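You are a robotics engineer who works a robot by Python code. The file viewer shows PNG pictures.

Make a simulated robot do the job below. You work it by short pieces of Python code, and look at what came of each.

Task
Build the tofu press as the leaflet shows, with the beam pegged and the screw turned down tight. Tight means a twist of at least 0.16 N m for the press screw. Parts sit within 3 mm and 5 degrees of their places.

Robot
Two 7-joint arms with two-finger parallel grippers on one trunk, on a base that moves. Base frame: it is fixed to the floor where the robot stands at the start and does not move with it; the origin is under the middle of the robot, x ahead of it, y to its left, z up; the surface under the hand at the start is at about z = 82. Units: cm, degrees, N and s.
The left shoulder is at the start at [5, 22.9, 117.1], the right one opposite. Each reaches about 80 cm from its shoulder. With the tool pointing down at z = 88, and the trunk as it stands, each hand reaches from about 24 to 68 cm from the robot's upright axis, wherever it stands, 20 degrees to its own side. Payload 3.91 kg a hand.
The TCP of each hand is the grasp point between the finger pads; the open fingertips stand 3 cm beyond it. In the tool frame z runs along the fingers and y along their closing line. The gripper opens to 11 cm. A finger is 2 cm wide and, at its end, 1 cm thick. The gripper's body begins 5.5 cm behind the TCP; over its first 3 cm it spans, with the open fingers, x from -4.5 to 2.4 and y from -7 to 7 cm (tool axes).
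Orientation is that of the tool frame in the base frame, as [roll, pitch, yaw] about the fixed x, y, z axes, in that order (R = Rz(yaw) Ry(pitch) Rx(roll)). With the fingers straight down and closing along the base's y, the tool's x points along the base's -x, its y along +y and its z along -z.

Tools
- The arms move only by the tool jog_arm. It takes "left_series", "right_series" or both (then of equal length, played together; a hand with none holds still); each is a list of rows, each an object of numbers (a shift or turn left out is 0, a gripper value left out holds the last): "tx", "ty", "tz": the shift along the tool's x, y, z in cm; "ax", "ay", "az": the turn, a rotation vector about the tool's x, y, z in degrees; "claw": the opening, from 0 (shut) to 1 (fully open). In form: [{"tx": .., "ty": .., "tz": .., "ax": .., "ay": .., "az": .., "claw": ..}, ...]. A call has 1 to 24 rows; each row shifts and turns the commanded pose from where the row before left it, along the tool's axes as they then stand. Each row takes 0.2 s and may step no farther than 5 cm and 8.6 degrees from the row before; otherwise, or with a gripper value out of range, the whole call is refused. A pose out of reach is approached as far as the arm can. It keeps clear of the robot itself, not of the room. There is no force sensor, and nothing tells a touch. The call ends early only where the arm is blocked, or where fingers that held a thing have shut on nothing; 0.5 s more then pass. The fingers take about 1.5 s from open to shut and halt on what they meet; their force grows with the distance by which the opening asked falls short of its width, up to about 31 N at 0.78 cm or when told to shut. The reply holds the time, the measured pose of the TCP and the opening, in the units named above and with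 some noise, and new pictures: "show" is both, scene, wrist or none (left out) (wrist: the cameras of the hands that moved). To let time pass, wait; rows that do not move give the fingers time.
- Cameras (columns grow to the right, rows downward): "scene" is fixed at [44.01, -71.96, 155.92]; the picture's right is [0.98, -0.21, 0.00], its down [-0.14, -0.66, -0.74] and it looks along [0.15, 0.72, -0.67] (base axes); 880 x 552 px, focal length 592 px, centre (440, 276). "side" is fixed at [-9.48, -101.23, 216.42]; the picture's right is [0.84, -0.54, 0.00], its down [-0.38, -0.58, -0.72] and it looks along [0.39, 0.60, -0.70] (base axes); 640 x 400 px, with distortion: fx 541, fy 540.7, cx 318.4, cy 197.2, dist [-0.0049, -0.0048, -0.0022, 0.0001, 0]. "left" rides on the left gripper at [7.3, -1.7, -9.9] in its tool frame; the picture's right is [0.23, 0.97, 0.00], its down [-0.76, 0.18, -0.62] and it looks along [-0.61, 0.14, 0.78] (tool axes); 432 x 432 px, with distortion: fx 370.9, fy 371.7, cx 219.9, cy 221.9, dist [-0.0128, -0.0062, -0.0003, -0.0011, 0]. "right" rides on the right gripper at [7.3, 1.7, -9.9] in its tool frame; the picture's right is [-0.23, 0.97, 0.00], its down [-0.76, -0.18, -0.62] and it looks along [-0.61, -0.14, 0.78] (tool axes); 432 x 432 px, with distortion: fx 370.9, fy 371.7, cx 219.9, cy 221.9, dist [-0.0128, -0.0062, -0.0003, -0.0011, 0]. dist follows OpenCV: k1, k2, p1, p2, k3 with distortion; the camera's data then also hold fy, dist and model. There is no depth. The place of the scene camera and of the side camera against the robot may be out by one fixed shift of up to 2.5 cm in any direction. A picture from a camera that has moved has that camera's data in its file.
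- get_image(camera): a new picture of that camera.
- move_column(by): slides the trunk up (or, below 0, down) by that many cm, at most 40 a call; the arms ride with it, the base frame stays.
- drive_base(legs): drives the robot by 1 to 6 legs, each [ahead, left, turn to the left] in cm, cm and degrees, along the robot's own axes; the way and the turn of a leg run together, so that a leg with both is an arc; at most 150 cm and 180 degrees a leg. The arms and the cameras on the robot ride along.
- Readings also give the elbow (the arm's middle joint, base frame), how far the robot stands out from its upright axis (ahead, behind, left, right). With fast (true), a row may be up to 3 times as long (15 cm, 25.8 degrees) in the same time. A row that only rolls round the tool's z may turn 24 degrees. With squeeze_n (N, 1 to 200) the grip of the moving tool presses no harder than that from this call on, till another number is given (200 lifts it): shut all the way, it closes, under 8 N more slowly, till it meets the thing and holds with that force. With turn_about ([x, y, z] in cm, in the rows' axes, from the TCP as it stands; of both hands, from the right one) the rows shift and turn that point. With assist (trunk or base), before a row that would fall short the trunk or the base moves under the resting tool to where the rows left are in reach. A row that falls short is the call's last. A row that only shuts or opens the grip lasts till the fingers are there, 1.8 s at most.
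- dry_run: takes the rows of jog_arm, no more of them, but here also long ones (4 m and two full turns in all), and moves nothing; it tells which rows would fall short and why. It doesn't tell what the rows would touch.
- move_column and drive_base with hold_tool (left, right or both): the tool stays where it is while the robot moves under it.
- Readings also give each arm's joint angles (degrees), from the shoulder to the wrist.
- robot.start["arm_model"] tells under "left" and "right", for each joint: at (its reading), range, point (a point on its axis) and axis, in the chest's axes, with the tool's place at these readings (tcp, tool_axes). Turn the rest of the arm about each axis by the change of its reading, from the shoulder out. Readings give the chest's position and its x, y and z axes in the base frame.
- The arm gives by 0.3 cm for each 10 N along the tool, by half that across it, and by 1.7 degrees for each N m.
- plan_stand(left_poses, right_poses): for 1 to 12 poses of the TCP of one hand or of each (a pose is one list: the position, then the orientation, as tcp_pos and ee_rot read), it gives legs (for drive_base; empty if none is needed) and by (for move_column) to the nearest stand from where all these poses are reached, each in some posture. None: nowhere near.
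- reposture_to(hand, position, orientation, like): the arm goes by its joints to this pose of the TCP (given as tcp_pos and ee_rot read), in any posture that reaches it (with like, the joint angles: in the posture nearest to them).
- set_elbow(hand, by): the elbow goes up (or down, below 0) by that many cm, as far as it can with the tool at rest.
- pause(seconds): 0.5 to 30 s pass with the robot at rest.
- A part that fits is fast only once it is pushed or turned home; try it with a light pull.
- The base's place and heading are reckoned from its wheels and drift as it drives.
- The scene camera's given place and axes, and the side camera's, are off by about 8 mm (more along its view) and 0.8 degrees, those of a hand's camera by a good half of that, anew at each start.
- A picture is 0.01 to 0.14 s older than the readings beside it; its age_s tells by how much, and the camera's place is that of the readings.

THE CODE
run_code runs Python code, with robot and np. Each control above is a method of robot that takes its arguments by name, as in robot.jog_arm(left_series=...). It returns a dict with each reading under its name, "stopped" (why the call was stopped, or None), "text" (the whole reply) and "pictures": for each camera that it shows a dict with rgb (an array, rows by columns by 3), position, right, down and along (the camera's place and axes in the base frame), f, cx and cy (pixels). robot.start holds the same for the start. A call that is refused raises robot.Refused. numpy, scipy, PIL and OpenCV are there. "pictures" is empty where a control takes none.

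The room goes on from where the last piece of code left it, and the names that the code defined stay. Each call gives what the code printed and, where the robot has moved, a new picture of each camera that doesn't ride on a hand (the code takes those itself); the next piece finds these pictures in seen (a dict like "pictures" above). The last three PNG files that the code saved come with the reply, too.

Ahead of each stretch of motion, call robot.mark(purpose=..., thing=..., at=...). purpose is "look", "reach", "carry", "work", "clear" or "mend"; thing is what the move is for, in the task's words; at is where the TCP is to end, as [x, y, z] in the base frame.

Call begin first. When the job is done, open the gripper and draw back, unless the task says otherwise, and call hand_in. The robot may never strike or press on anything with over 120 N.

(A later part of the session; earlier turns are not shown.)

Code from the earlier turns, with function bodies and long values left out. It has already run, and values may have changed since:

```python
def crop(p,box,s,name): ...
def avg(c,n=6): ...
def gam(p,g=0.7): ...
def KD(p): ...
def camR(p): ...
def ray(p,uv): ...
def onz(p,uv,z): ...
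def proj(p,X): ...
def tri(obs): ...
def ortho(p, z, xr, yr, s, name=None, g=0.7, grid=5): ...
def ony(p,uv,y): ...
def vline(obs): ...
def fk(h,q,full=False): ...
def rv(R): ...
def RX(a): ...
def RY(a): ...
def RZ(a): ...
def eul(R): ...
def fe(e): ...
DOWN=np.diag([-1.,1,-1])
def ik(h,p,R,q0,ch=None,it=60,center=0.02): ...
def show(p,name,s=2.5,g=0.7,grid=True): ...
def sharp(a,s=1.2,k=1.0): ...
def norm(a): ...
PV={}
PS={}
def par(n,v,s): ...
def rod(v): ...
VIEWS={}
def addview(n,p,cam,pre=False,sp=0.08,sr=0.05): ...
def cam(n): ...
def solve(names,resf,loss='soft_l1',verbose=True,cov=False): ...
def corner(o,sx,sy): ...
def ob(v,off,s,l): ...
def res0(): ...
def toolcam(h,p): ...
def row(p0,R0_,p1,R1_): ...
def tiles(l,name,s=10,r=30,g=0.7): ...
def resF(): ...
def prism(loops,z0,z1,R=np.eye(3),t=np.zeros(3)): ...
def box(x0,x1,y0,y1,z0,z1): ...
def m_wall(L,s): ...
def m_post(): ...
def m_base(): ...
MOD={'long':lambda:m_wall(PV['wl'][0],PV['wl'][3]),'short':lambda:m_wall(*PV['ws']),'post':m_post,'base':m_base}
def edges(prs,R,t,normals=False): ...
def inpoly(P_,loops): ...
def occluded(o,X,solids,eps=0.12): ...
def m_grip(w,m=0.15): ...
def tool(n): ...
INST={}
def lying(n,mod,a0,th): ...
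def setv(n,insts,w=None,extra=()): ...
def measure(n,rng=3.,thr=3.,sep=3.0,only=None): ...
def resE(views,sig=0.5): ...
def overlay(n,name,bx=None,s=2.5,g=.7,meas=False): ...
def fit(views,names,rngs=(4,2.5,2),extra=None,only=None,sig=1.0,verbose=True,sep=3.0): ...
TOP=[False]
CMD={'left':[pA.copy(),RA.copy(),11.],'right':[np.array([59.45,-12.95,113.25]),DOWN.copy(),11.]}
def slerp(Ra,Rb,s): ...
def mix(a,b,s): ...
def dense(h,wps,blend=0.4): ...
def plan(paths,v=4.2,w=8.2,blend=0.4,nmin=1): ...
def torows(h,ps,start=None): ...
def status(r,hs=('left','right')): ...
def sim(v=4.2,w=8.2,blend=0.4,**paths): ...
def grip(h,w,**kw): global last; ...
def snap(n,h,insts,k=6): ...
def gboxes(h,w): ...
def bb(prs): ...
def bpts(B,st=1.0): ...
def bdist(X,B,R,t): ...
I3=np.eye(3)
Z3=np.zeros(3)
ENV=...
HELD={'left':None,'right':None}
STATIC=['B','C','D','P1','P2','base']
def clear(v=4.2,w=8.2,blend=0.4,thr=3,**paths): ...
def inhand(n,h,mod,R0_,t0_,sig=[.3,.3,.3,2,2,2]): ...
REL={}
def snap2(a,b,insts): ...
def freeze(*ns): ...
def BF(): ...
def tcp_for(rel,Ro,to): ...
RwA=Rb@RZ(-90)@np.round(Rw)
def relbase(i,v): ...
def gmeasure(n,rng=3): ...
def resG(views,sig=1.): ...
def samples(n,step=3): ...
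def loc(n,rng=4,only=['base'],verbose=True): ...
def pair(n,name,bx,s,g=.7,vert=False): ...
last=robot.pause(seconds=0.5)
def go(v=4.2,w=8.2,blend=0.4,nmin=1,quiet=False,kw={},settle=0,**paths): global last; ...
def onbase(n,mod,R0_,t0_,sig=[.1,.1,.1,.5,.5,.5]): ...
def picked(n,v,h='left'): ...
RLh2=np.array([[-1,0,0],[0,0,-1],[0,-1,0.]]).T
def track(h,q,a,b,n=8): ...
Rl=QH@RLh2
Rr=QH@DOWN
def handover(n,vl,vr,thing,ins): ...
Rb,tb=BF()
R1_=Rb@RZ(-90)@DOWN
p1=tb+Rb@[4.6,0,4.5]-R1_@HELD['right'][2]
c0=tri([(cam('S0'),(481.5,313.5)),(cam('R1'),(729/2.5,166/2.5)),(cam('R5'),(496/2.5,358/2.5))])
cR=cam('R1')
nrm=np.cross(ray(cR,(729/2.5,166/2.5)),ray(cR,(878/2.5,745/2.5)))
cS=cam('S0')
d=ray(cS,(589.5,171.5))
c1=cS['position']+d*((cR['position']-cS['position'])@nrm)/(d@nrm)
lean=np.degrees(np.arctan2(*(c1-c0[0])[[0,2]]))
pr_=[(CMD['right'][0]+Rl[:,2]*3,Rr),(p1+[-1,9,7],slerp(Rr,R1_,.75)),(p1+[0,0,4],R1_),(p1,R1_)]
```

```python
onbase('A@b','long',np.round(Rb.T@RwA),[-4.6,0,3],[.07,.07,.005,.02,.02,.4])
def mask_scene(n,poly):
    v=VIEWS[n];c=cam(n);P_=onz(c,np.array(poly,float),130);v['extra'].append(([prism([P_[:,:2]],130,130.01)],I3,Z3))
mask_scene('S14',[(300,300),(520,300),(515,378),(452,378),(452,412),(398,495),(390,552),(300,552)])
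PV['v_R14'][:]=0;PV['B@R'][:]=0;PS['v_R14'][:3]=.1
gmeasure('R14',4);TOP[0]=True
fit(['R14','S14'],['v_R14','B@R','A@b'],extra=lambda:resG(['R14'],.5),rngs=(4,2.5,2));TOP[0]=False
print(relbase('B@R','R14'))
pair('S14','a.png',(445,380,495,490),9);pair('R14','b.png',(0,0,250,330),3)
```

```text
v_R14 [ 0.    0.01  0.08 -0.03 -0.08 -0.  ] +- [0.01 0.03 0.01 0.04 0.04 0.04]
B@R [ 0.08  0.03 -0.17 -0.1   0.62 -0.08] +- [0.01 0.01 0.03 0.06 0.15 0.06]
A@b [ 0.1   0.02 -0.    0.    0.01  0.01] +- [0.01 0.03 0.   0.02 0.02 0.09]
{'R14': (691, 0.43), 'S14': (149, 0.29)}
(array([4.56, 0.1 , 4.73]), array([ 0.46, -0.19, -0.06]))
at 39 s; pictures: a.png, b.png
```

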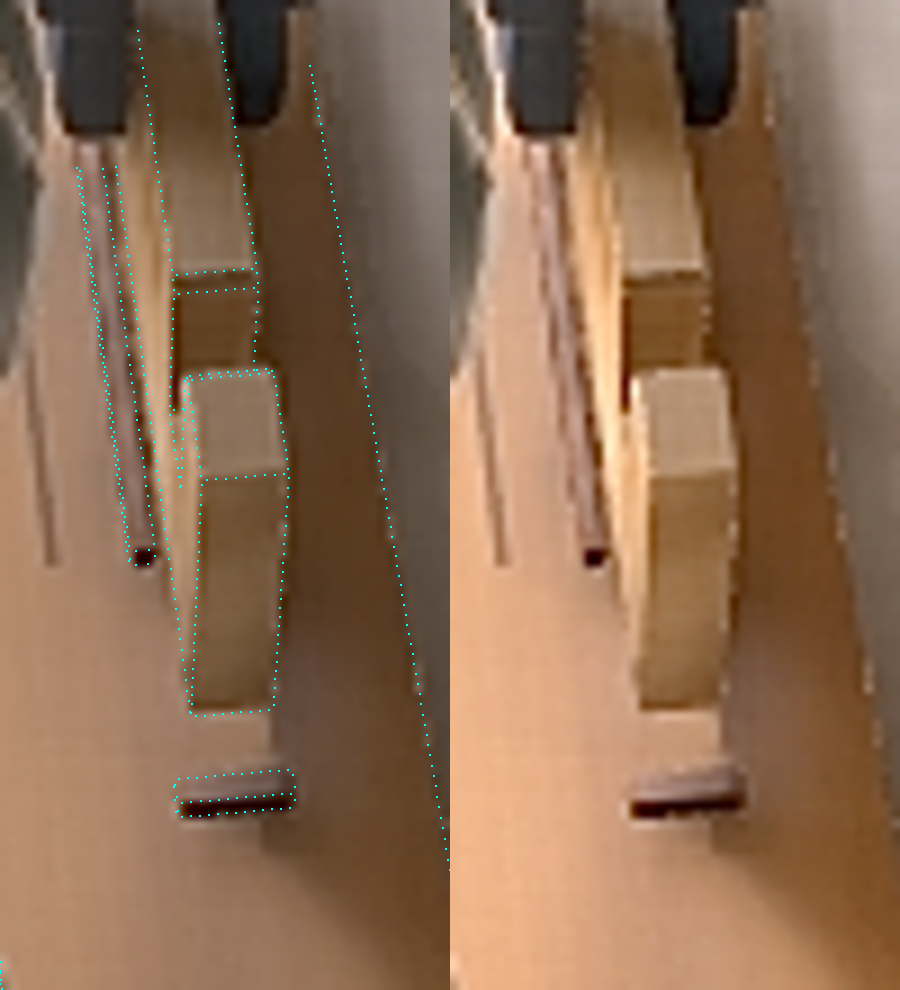

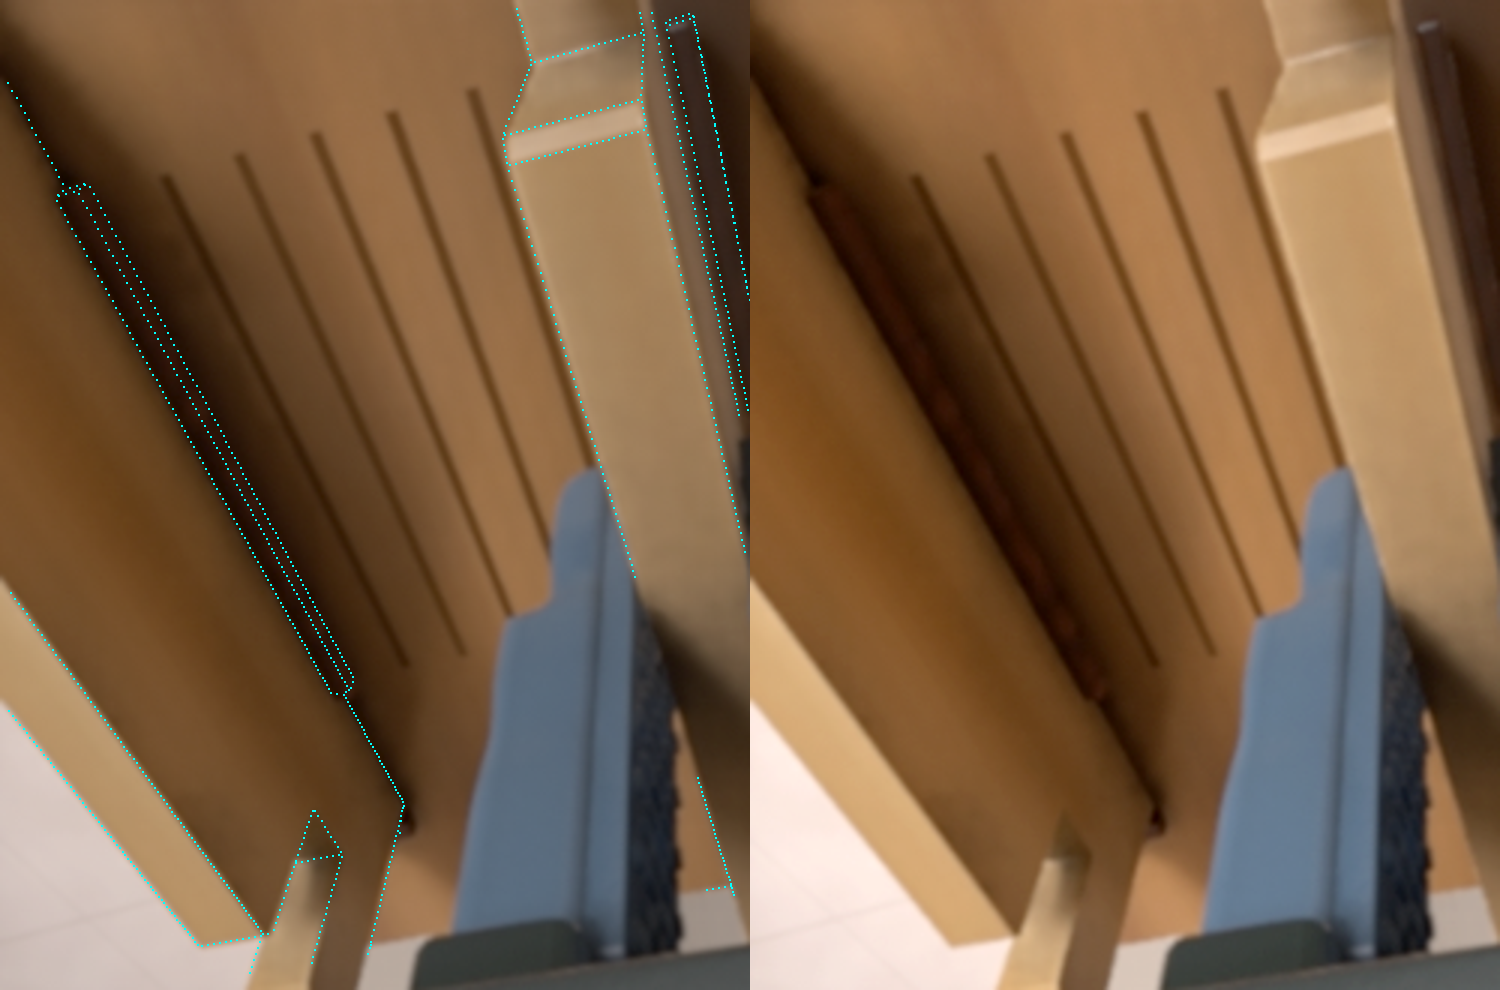

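```python
p2=CMD['right'][0]+Rb@[0.05,-0.08,0]
robot.mark(purpose='carry',thing='second long wall',at=(p2-[0,0,1.78]).tolist())
go(right=[(p2-[0,0,.6],),(p2-[0,0,1.78],)],v=0.5,settle=2)
snap('R15','right',['B@R','A@b','base']);loc('R15',only=['base','A@b']);print(relbase('B@R','R15'))
snap('S15','scene',['B@R','A@b','base']);VIEWS['S15']['other']=lambda:tool('R15');VIEWS['S15']['extra']=[(m_grip(1.1),*tool('R15'))]
pair('S15','a.png',(445,380,495,490),9);overlay('R15','b.png')
```

```text
right p [ 56.94 -26.92  91.39] err [-0.03 -0.01  0.17] fk err [-0.02 -0.    0.05] rot err [-0.22 -0.17 -0.15] w 1.15 
   q [87.2, 60.1, -100.4, 120.9, -98.1, 79.8, -21.4] elbow [41.23, -51.61, 115.95]
t 40.5 chest [19.05, -3.02, 117.23] stopped None
v_R15 [-0.06 -0.08  0.09 -0.04 -0.09  0.03] +- [0.01 0.03 0.01 0.05 0.05 0.04]
{'R15': (331, 0.58)}
(array([ 4.59, -0.09,  3.05]), array([ 0.45, -0.23, -0.03]))
at 41 s; pictures: scene, side, a.png, b.png
```

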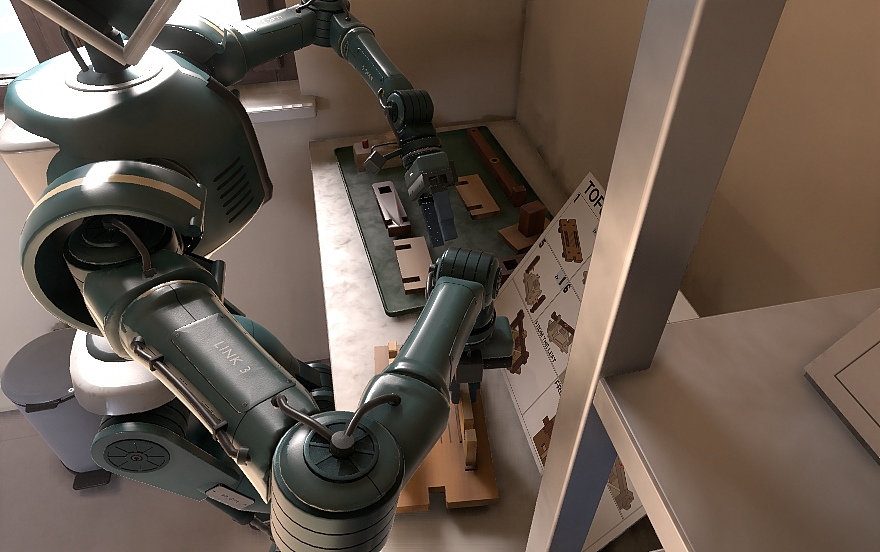

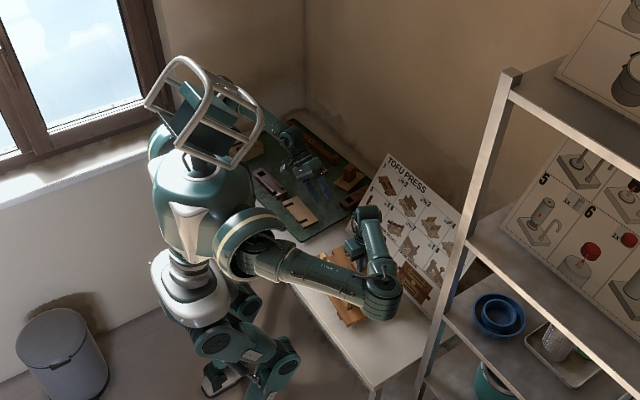

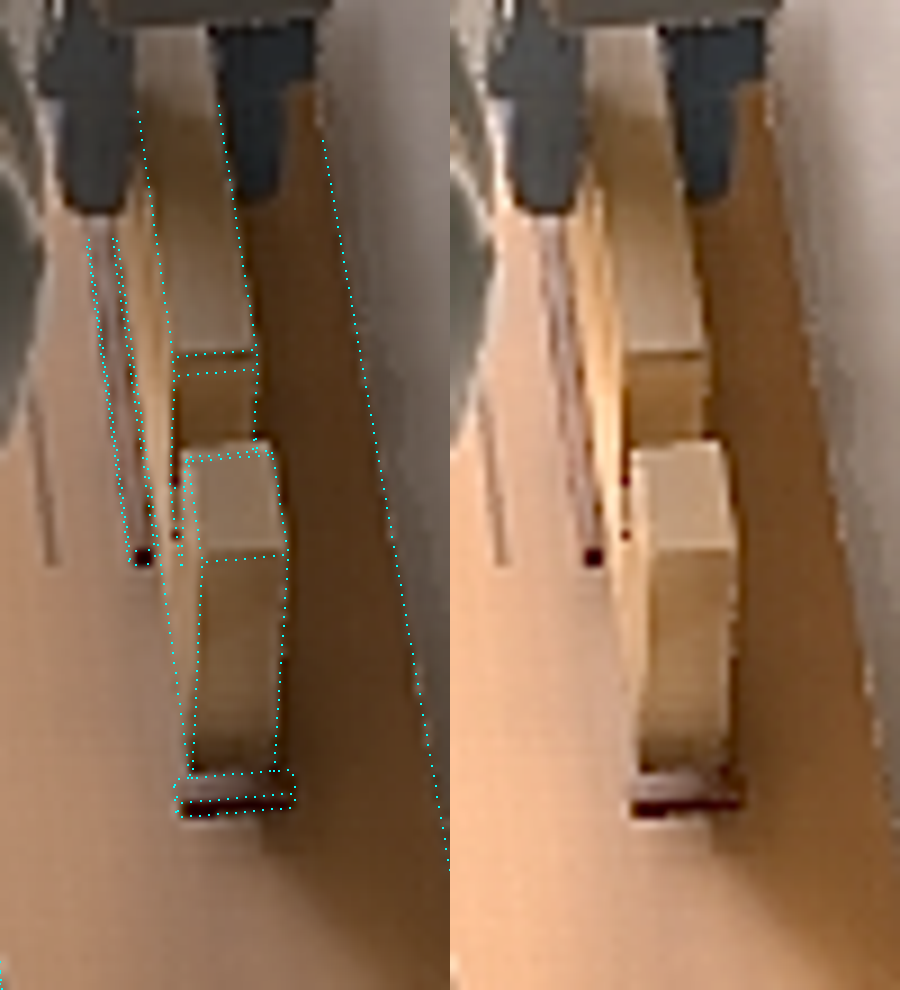

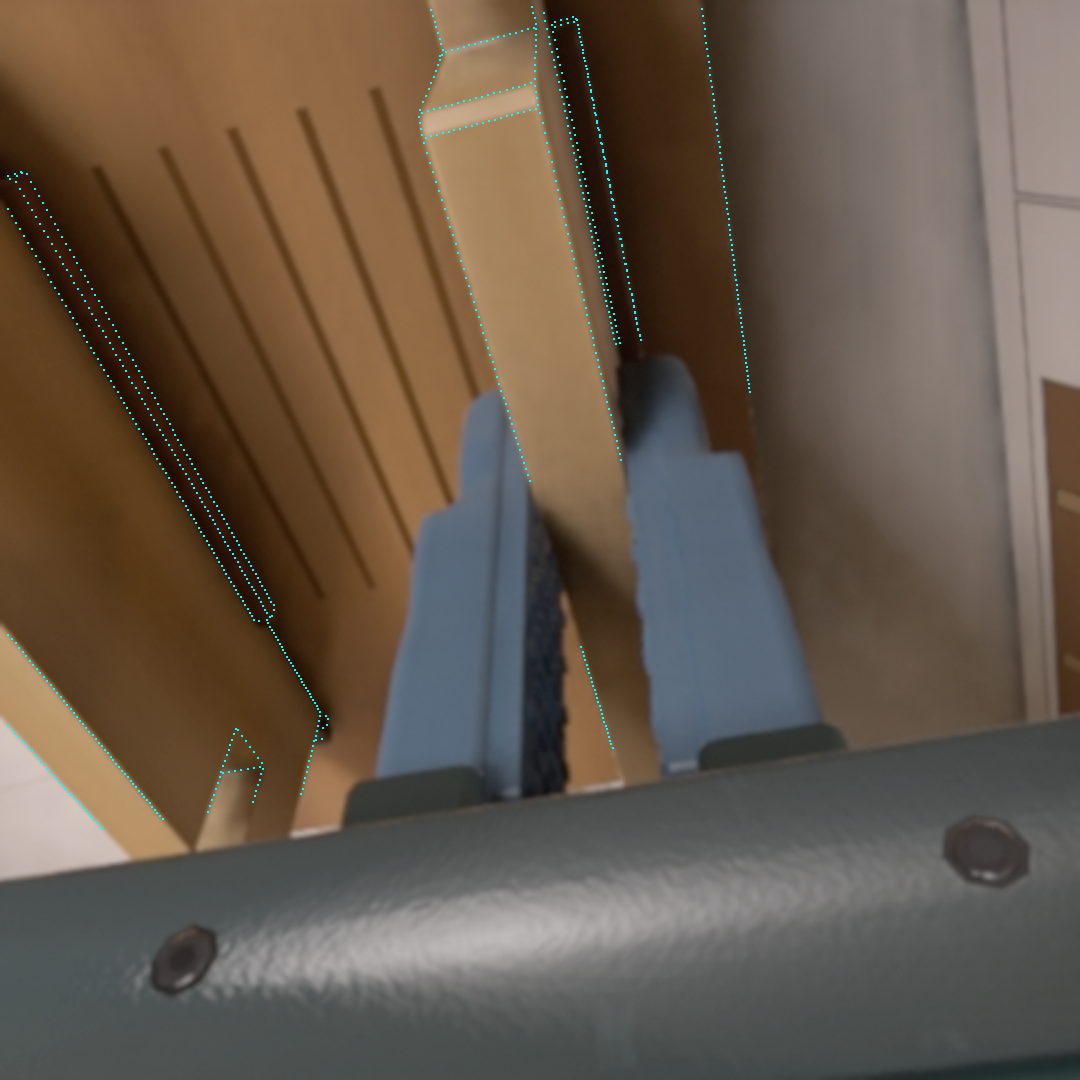

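```python
Rb,tb=BF()
onbase('B@b','long',np.round(Rb.T@INST['B@R'][1]('R15')[0]),[4.6,0,3],[.07,.07,.005,.02,.02,.4])
robot.mark(purpose='clear',thing='second long wall',at=(CMD['right'][0]+[0,0,7]).tolist())
grip('right',3.5);HELD['right']=None
go(right=[(CMD['right'][0]+[0,0,7],)])
STATIC.append('B@b')
RC=RZ(90+PV['C'][2])@DOWN;gC=np.r_[PV['C'][:2],85.66]-2.75*RC[:,0]
pl=[(gC+[0,0,8],RC,7.4),(gC,RC,7.4)]
clear(left=pl)
robot.mark(purpose='reach',thing='first short wall',at=gC.tolist())
go(left=pl,v=3)
snap('L16','left',['C','D','P1','P2']);overlay('L16','a.png')
snap('R16','right',['B@b','A@b','base']);gmeasure('R16',4);PS['v_R16'][:3]=.1;TOP[0]=True
fit(['R16'],['v_R16','B@b','A@b'],extra=lambda:resG(['R16'],.5));TOP[0]=False;overlay('R16','b.png')
```

```text
right p [ 56.87 -26.9   91.24] err [-0.1   0.01  0.02] fk err [-0.06 -0.04 -0.12] rot err [-0.22 -0.17 -0.15] w 3.54 
   q [87.0, 60.1, -100.5, 120.8, -98.2, 79.7, -21.4] elbow [41.53, -51.83, 115.82]
t 41.3 chest [19.05, -3.03, 117.23] stopped None
right p [ 56.75 -26.8   98.26] err [-0.22  0.11  0.04] fk err [-0.13  0.12 -0.08] rot err [-0.22 -0.17 -0.15] w 3.54 
   q [93.9, 61.1, -94.4, 122.6, -89.0, 88.2, -21.6] elbow [40.75, -52.11, 118.3]
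t 42.5 chest [19.05, -3.01, 117.23] stopped None
clearance {('left', 'tray'): (0.21, '27/27'), ('left', 'C'): (0.7, '26/27')}
left p [56.46 10.12 85.74] err [0.05 0.04 0.08] fk err [0.02 0.   0.04] rot err [ 0.    0.   -0.01] w 7.4 
   q [90.6, 36.7, -115.1, 115.2, -100.6, 67.6, -9.8] elbow [50.06, 36.87, 116.12]
t 45.9 chest [19.03, -2.99, 117.03] stopped None
v_R16 [ 0.03 -0.01  0.01 -0.05 -0.05  0.01] +- [0.02 0.03 0.02 0.05 0.05 0.04]
B@b [-0.03 -0.04 -0.    0.    0.   -0.21] +- [0.01 0.03 0.   0.02 0.02 0.08]
A@b [ 0.09 -0.07 -0.    0.    0.01 -0.  ] +- [0.01 0.03 0.   0.02 0.02 0.09]
{'R16': (563, 0.35)}
at 46 s; pictures: scene, side, a.png, b.png
```

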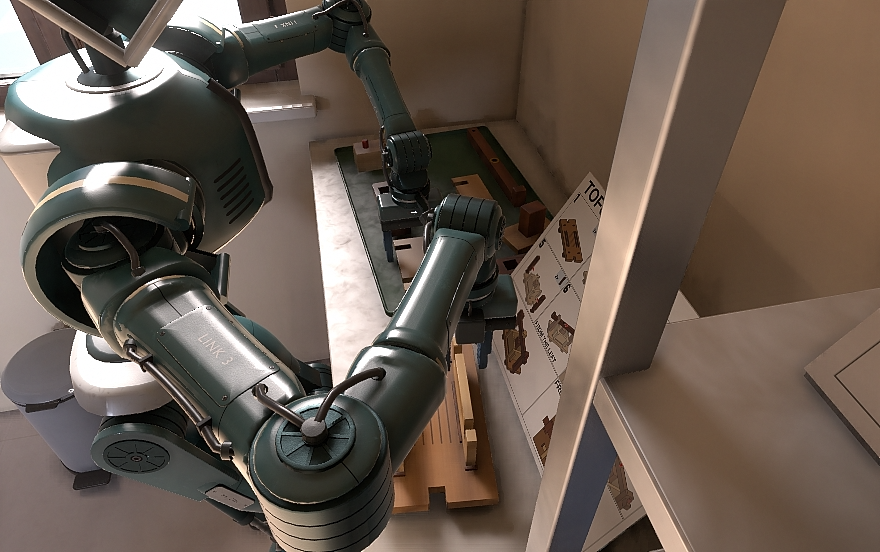

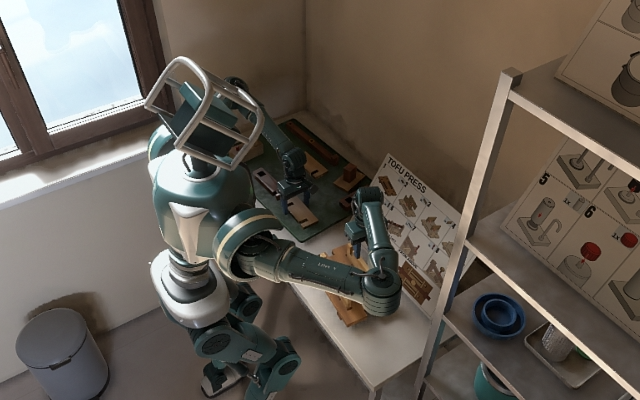

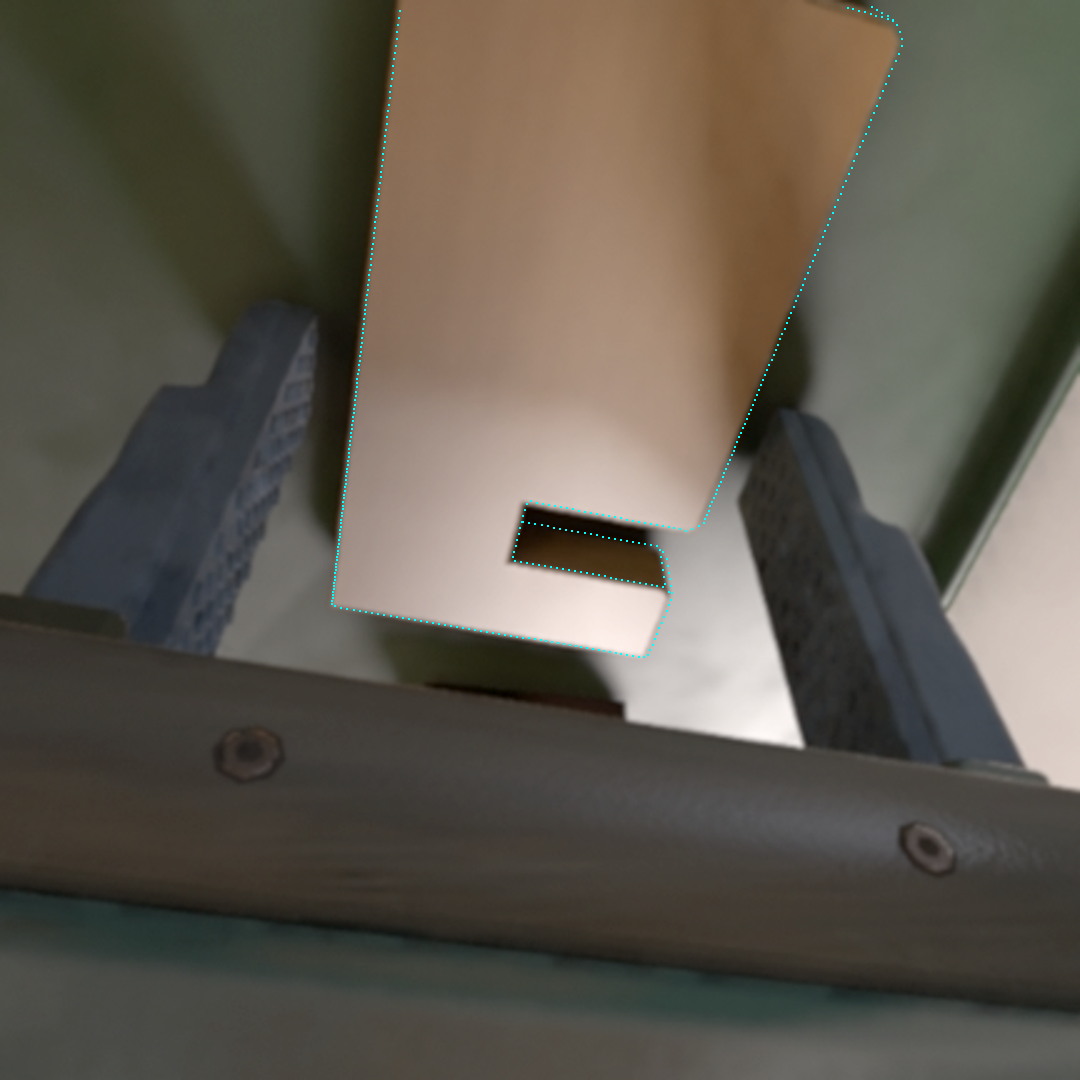

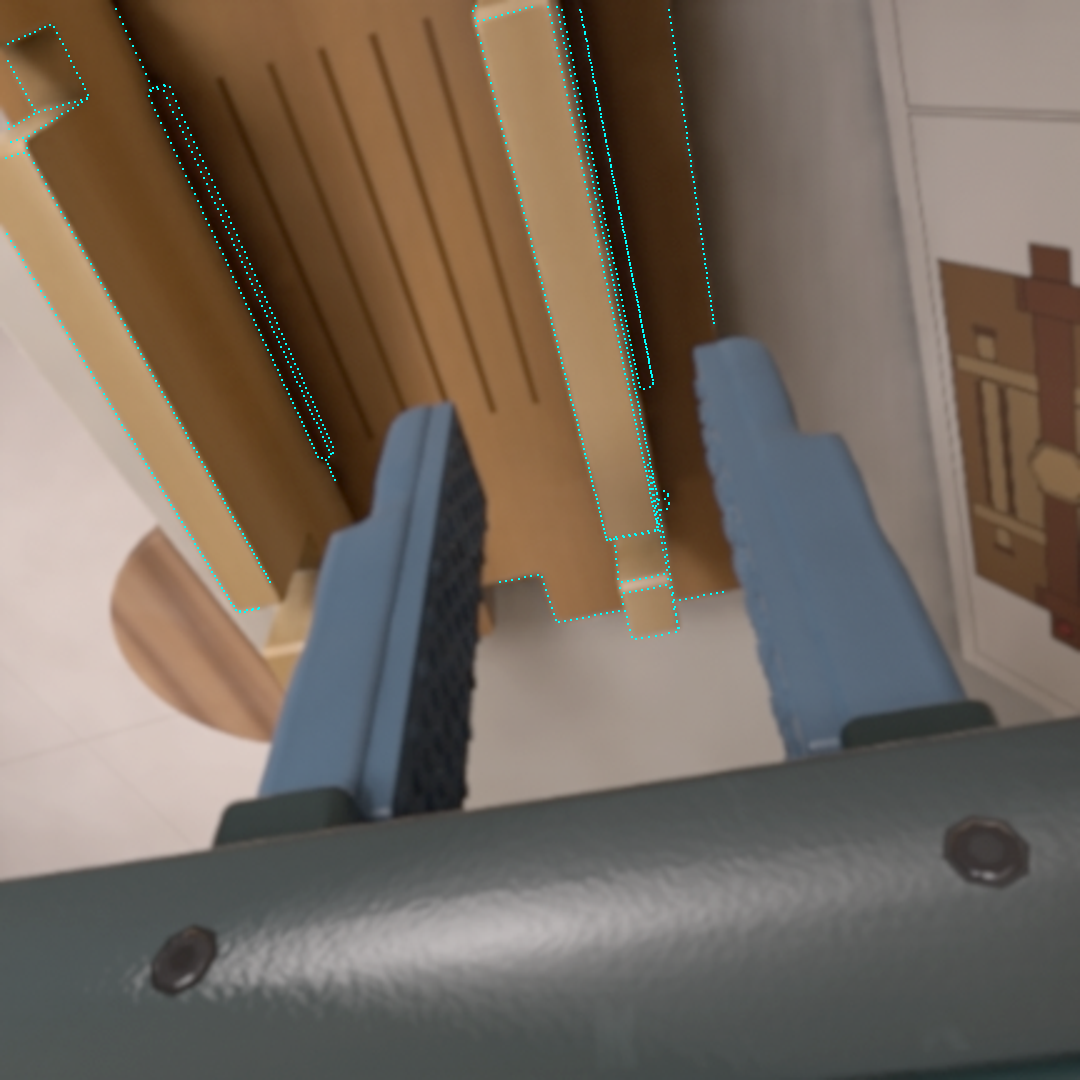

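```python
grip('left',0);assert 5.7<last['left_width']<6.1
picked('C','L17')
WH=np.array([56.,-2,97]);QH=RZ(3)@RX(42);Rl=QH@RLh2;Rr=QH@DOWN
pLh=WH-Rl@HELD['left'][2]
pl=[(gC+[0,0,9],slerp(RC,Rl,.08)),(pLh,Rl)]
pr_=[(CMD['right'][0]+[0,4,3],slerp(CMD['right'][1],Rr,.2),3.5),(WH+QH@[0,0,3.2+6],Rr,3.5)]
clear(left=pl,right=pr_);sim(left=pl,right=pr_)
robot.mark(purpose='carry',thing='first short wall',at=pLh.tolist())
go(left=pl,right=pr_,settle=1)
snap2('L18','R18',['C@L','P2','base','D','P1'])
overlay('L18','a.png');overlay('R18','b.png')
```

```text
left p [56.46 10.11 85.72] err [0.05 0.03 0.06] fk err [ 0.05 -0.03  0.04] rot err [ 0.    0.   -0.01] w 5.89 
   q [90.6, 36.7, -115.1, 115.2, -100.7, 67.5, -9.7] elbow [50.06, 36.87, 116.12]
t 46.9 chest [19.03, -3.0, 117.03] stopped None
C@L [-0.07 -0.06  0.03 -0.15  0.26 -0.02] +- [0.01 0.   0.01 0.17 0.11 0.07]
{'L17': (255, 0.34)}
('short', array([[-1.  ,  0.  , -0.01],
       [ 0.  ,  1.  , -0.  ],
       [ 0.01, -0.  , -1.  ]]), array([ 2.65, -0.01,  2.7 ]))
clearance {('left:held', 'tray'): (0.84, '1/28'), ('left:held', 'P1'): (2.3, '1/28'), ('left', 'tray'): (1.17, '1/28'), ('left', 'right'): (1.75, '28/28'), ('right', 'left'): (1.75, '28/28')}
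rows 15
left end [  83.   48.  -93.  118.  -78.   40. -116.] min [  83.   38. -113.  117. -100.   40. -116.] max [ 98.  50. -93. 127. -78.  71. -11.] err 0.0 elbow [ 45.94  41.72 114.45]
right end [  84.   50.  -81.  121.  -74.   57. -116.] min [  84.   50.  -96.  121.  -88.   57. -116.] max [ 97.  61. -81. 129. -74.  86. -25.] err 0.0 elbow [ 45.38 -48.42 114.99]
every row is in reach
left p [58.44  0.14 98.88] err [-0.1  -0.01  0.08] fk err [-0.11  0.04  0.08] rot err [-0.2  -0.01  0.1 ] w 5.89 
   q [87.2, 48.4, -97.6, 118.7, -76.3, 37.1, -117.0] elbow [46.18, 41.88, 115.72]
right p [ 56.24  -8.2  104.01] err [-0.08 -0.05  0.17] fk err [-0.07 -0.05  0.27] rot err [ 0.2  -0.09 -0.1 ] w 3.54 
   q [84.8, 50.3, -81.8, 121.6, -73.2, 56.5, -116.5] elbow [45.43, -48.36, 115.57]
t 50.4 chest [19.03, -3.0, 117.01] stopped None
at 50 s; pictures: scene, side, a.png, b.png
```

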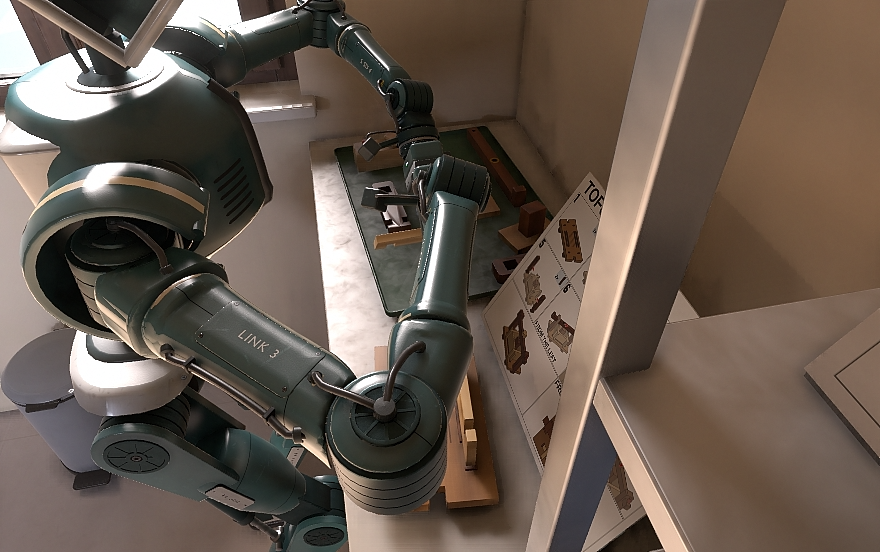

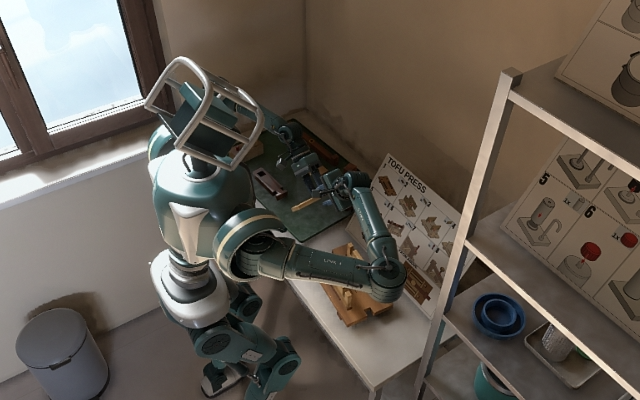

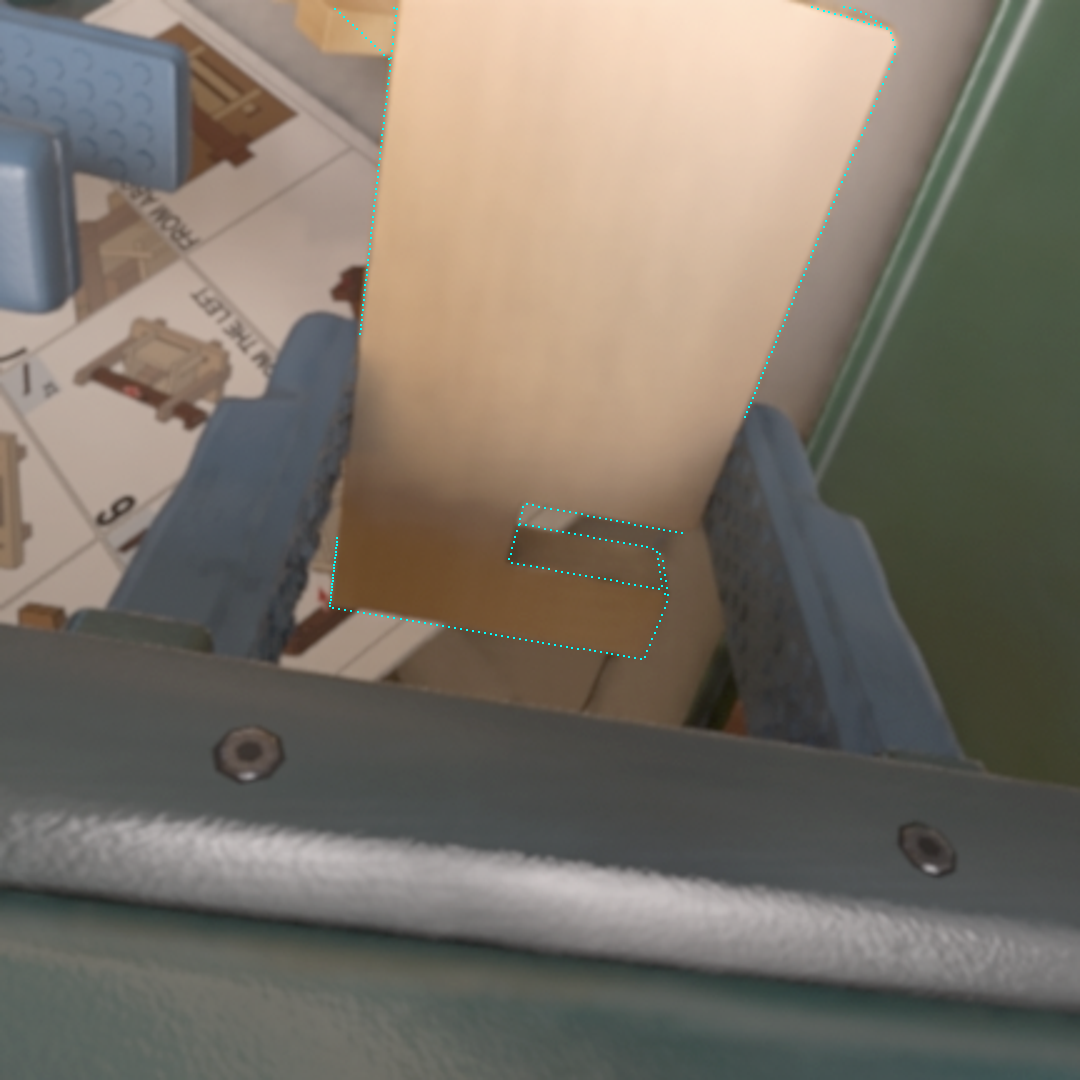

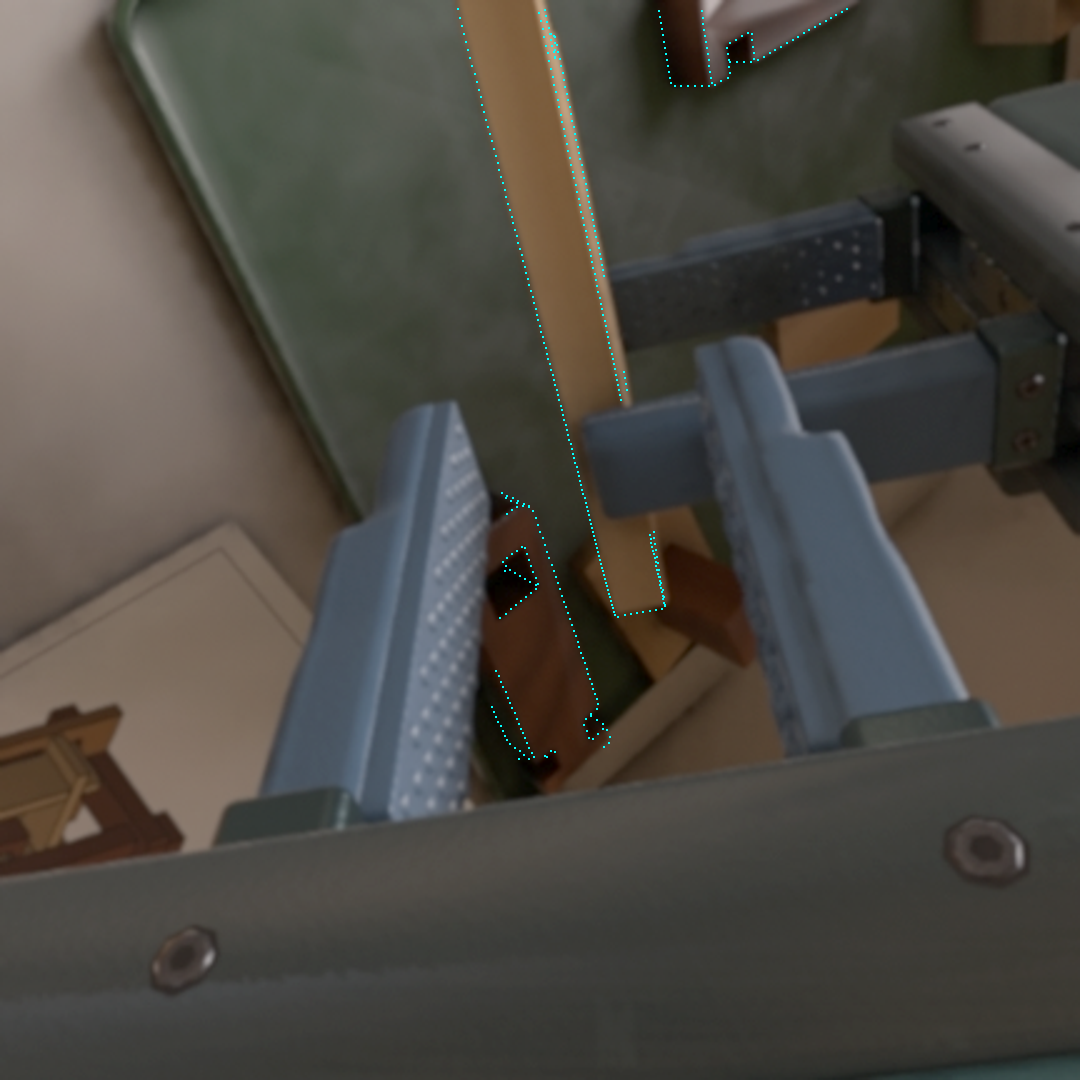

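```python
handover('C','L18','R18','first short wall',['P2','base','D','P1'])
def m_pads():
    w=PV['padw'][0]/2;f=PV['fing']
    return [box(-f[0],f[0],s*w,s*(w+.3),-3,3) for s in(-1,1)]
par('padw',1.15,.05);MOD['pads']=m_pads;inhand('pads@R','right','pads',I3,Z3)
VIEWS['L18b']['insts']=['C@L','pads@R'];VIEWS['L18b']['extra']=[];pair('L18b','a.png',(100,0,380,270),2.8)
Rb,tb=BF()
R1_=Rb@DOWN;p1=tb+Rb@[0.03,-6.13,3+6+.6]-R1_@HELD['right'][2]
pr_=[(CMD['right'][0]+Rl[:,2]*3,Rr),(p1+[1,14,3],slerp(Rr,R1_,.75)),(p1+[0,0,2.5],R1_),(p1,R1_)]
clear(right=pr_);sim(right=pr_)
```

```text
wall in right tool [ 0.01 -0.08  9.42]
right p [56.08 -3.99 99.22] err [-0.01  0.06  0.06] fk err [-0.15  0.04  0.12] rot err [ 0.4   0.02 -0.  ] w 2.94 
   q [80.4, 42.7, -86.5, 119.8, -83.6, 50.7, -111.1] elbow [47.6, -45.79, 113.23]
t 51.8 chest [19.03, -3.0, 117.01] stopped None
right p [56.08 -3.96 99.23] err [-0.01  0.09  0.07] fk err [-0.13  0.03  0.11] rot err [ 0.4   0.02 -0.  ] w 1.12 
   q [80.4, 42.7, -86.5, 119.8, -83.7, 50.7, -111.1] elbow [48.12, -45.43, 113.08]
t 52.6 chest [19.03, -3.0, 117.01] stopped None
[-0.12 -0.01  3.15] [-0.12  0.14  0.04]
left p [58.56  0.16 98.8 ] err [ 0.02  0.01 -0.  ] fk err [-0.09  0.02  0.06] rot err [-0.1  -0.01  0.2 ] w 7.4 
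   q [87.3, 48.3, -97.7, 118.7, -76.6, 37.1, -116.7] elbow [46.1, 42.08, 115.82]
t 53.2 chest [19.03, -2.99, 117.01] stopped None
clearance {('right:held', 'left'): (0.58, '1/18'), ('right', 'left'): (0.57, '1/18'), ('right:held', 'A@b'): (0.6, '18/18'), ('right:held', 'B@b'): (0.6, '18/18')}
rows 10
right end [  93.   78.  -94.  132.  -90.   89. -118.] min [  79.   45.  -94.  120.  -90.   50. -118.] max [  96.   78.  -87.  133.  -83.   91. -103.] err 0.0 elbow [ 32.66 -55.8  117.47]
every row is in reach
at 53 s; pictures: scene, side, a.png
```

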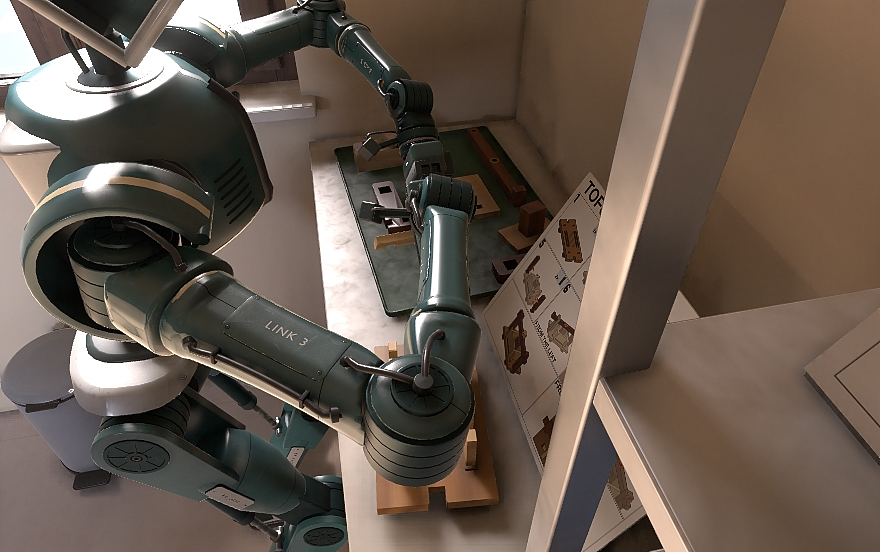

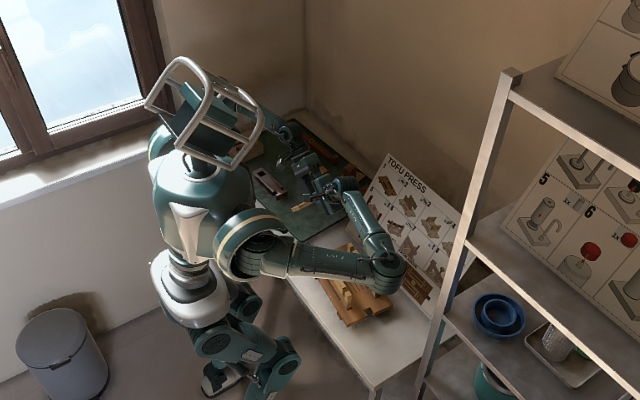

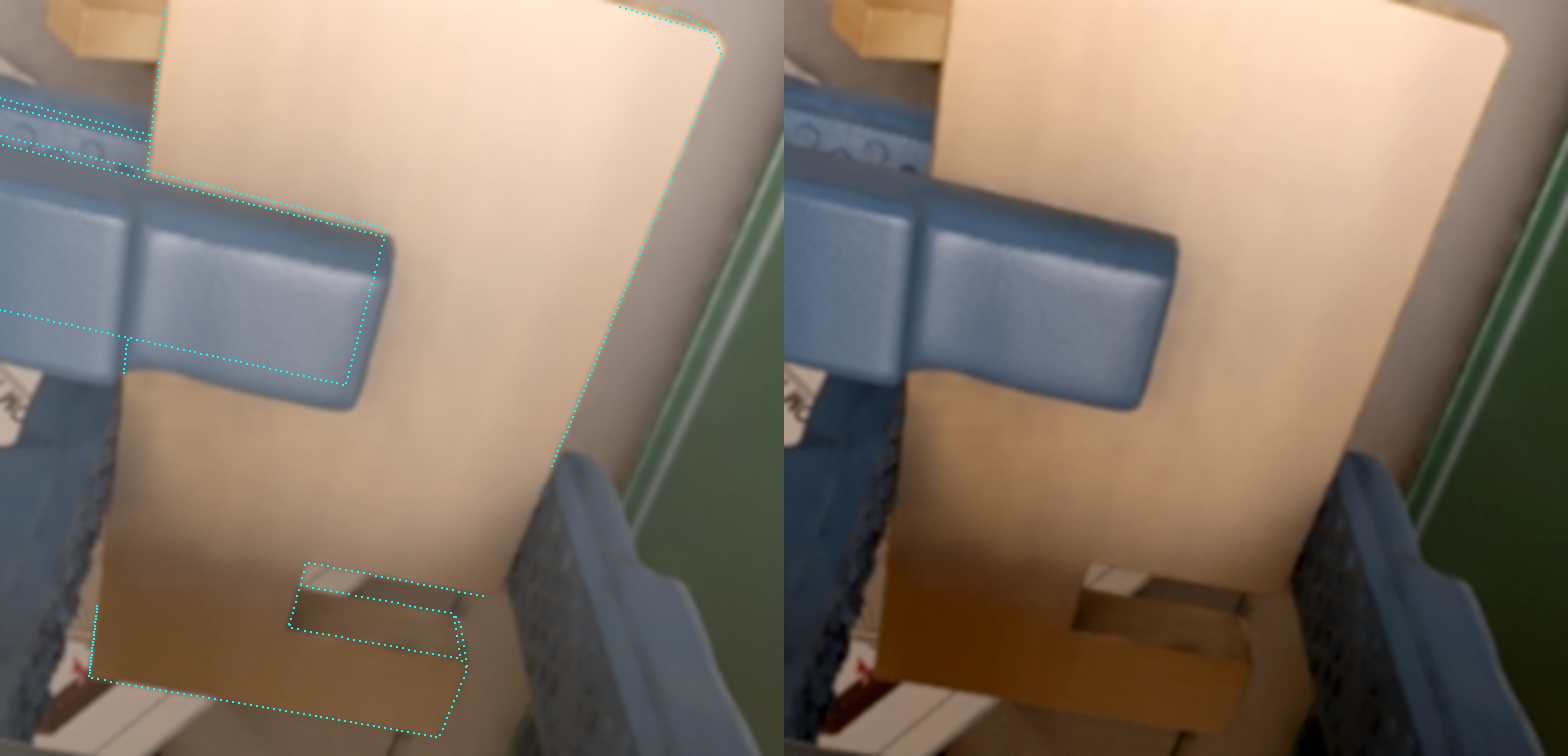

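```python
robot.mark(purpose='carry',thing='first short wall',at=(p1-[0,0,6.6]).tolist())
go(right=pr_,v=3,settle=1)
ins=['C@R','A@b','B@b','base']
snap('R19','right',ins)
def snapS(n,ins,vh,camn='scene'):
    snap(n,camn,ins,10);VIEWS[n]['other']=lambda:tool(vh);VIEWS[n]['extra']=[(m_grip(VIEWS[vh]['w']),*tool(vh))]
snapS('S19',ins,'R19')
print(relbase('C@R','R19'))
overlay('R19','b.png');pair('S19','c.png',(370,370,500,520),6)
```

```text
right p [ 51.28 -32.4   97.98] err [-0.26  0.    0.03] fk err [-0.22 -0.03  0.12] rot err [0.04 0.3  0.05] w 1.12 
   q [94.6, 77.7, -95.0, 132.7, -89.4, 89.2, -118.3] elbow [32.66, -55.8, 117.47]
t 56.0 chest [19.1, -3.05, 117.12] stopped None
(array([-0.24, -6.17,  9.68]), array([-0.14,  0.24,  0.14]))
at 56 s; pictures: scene, side, b.png, c.png
```

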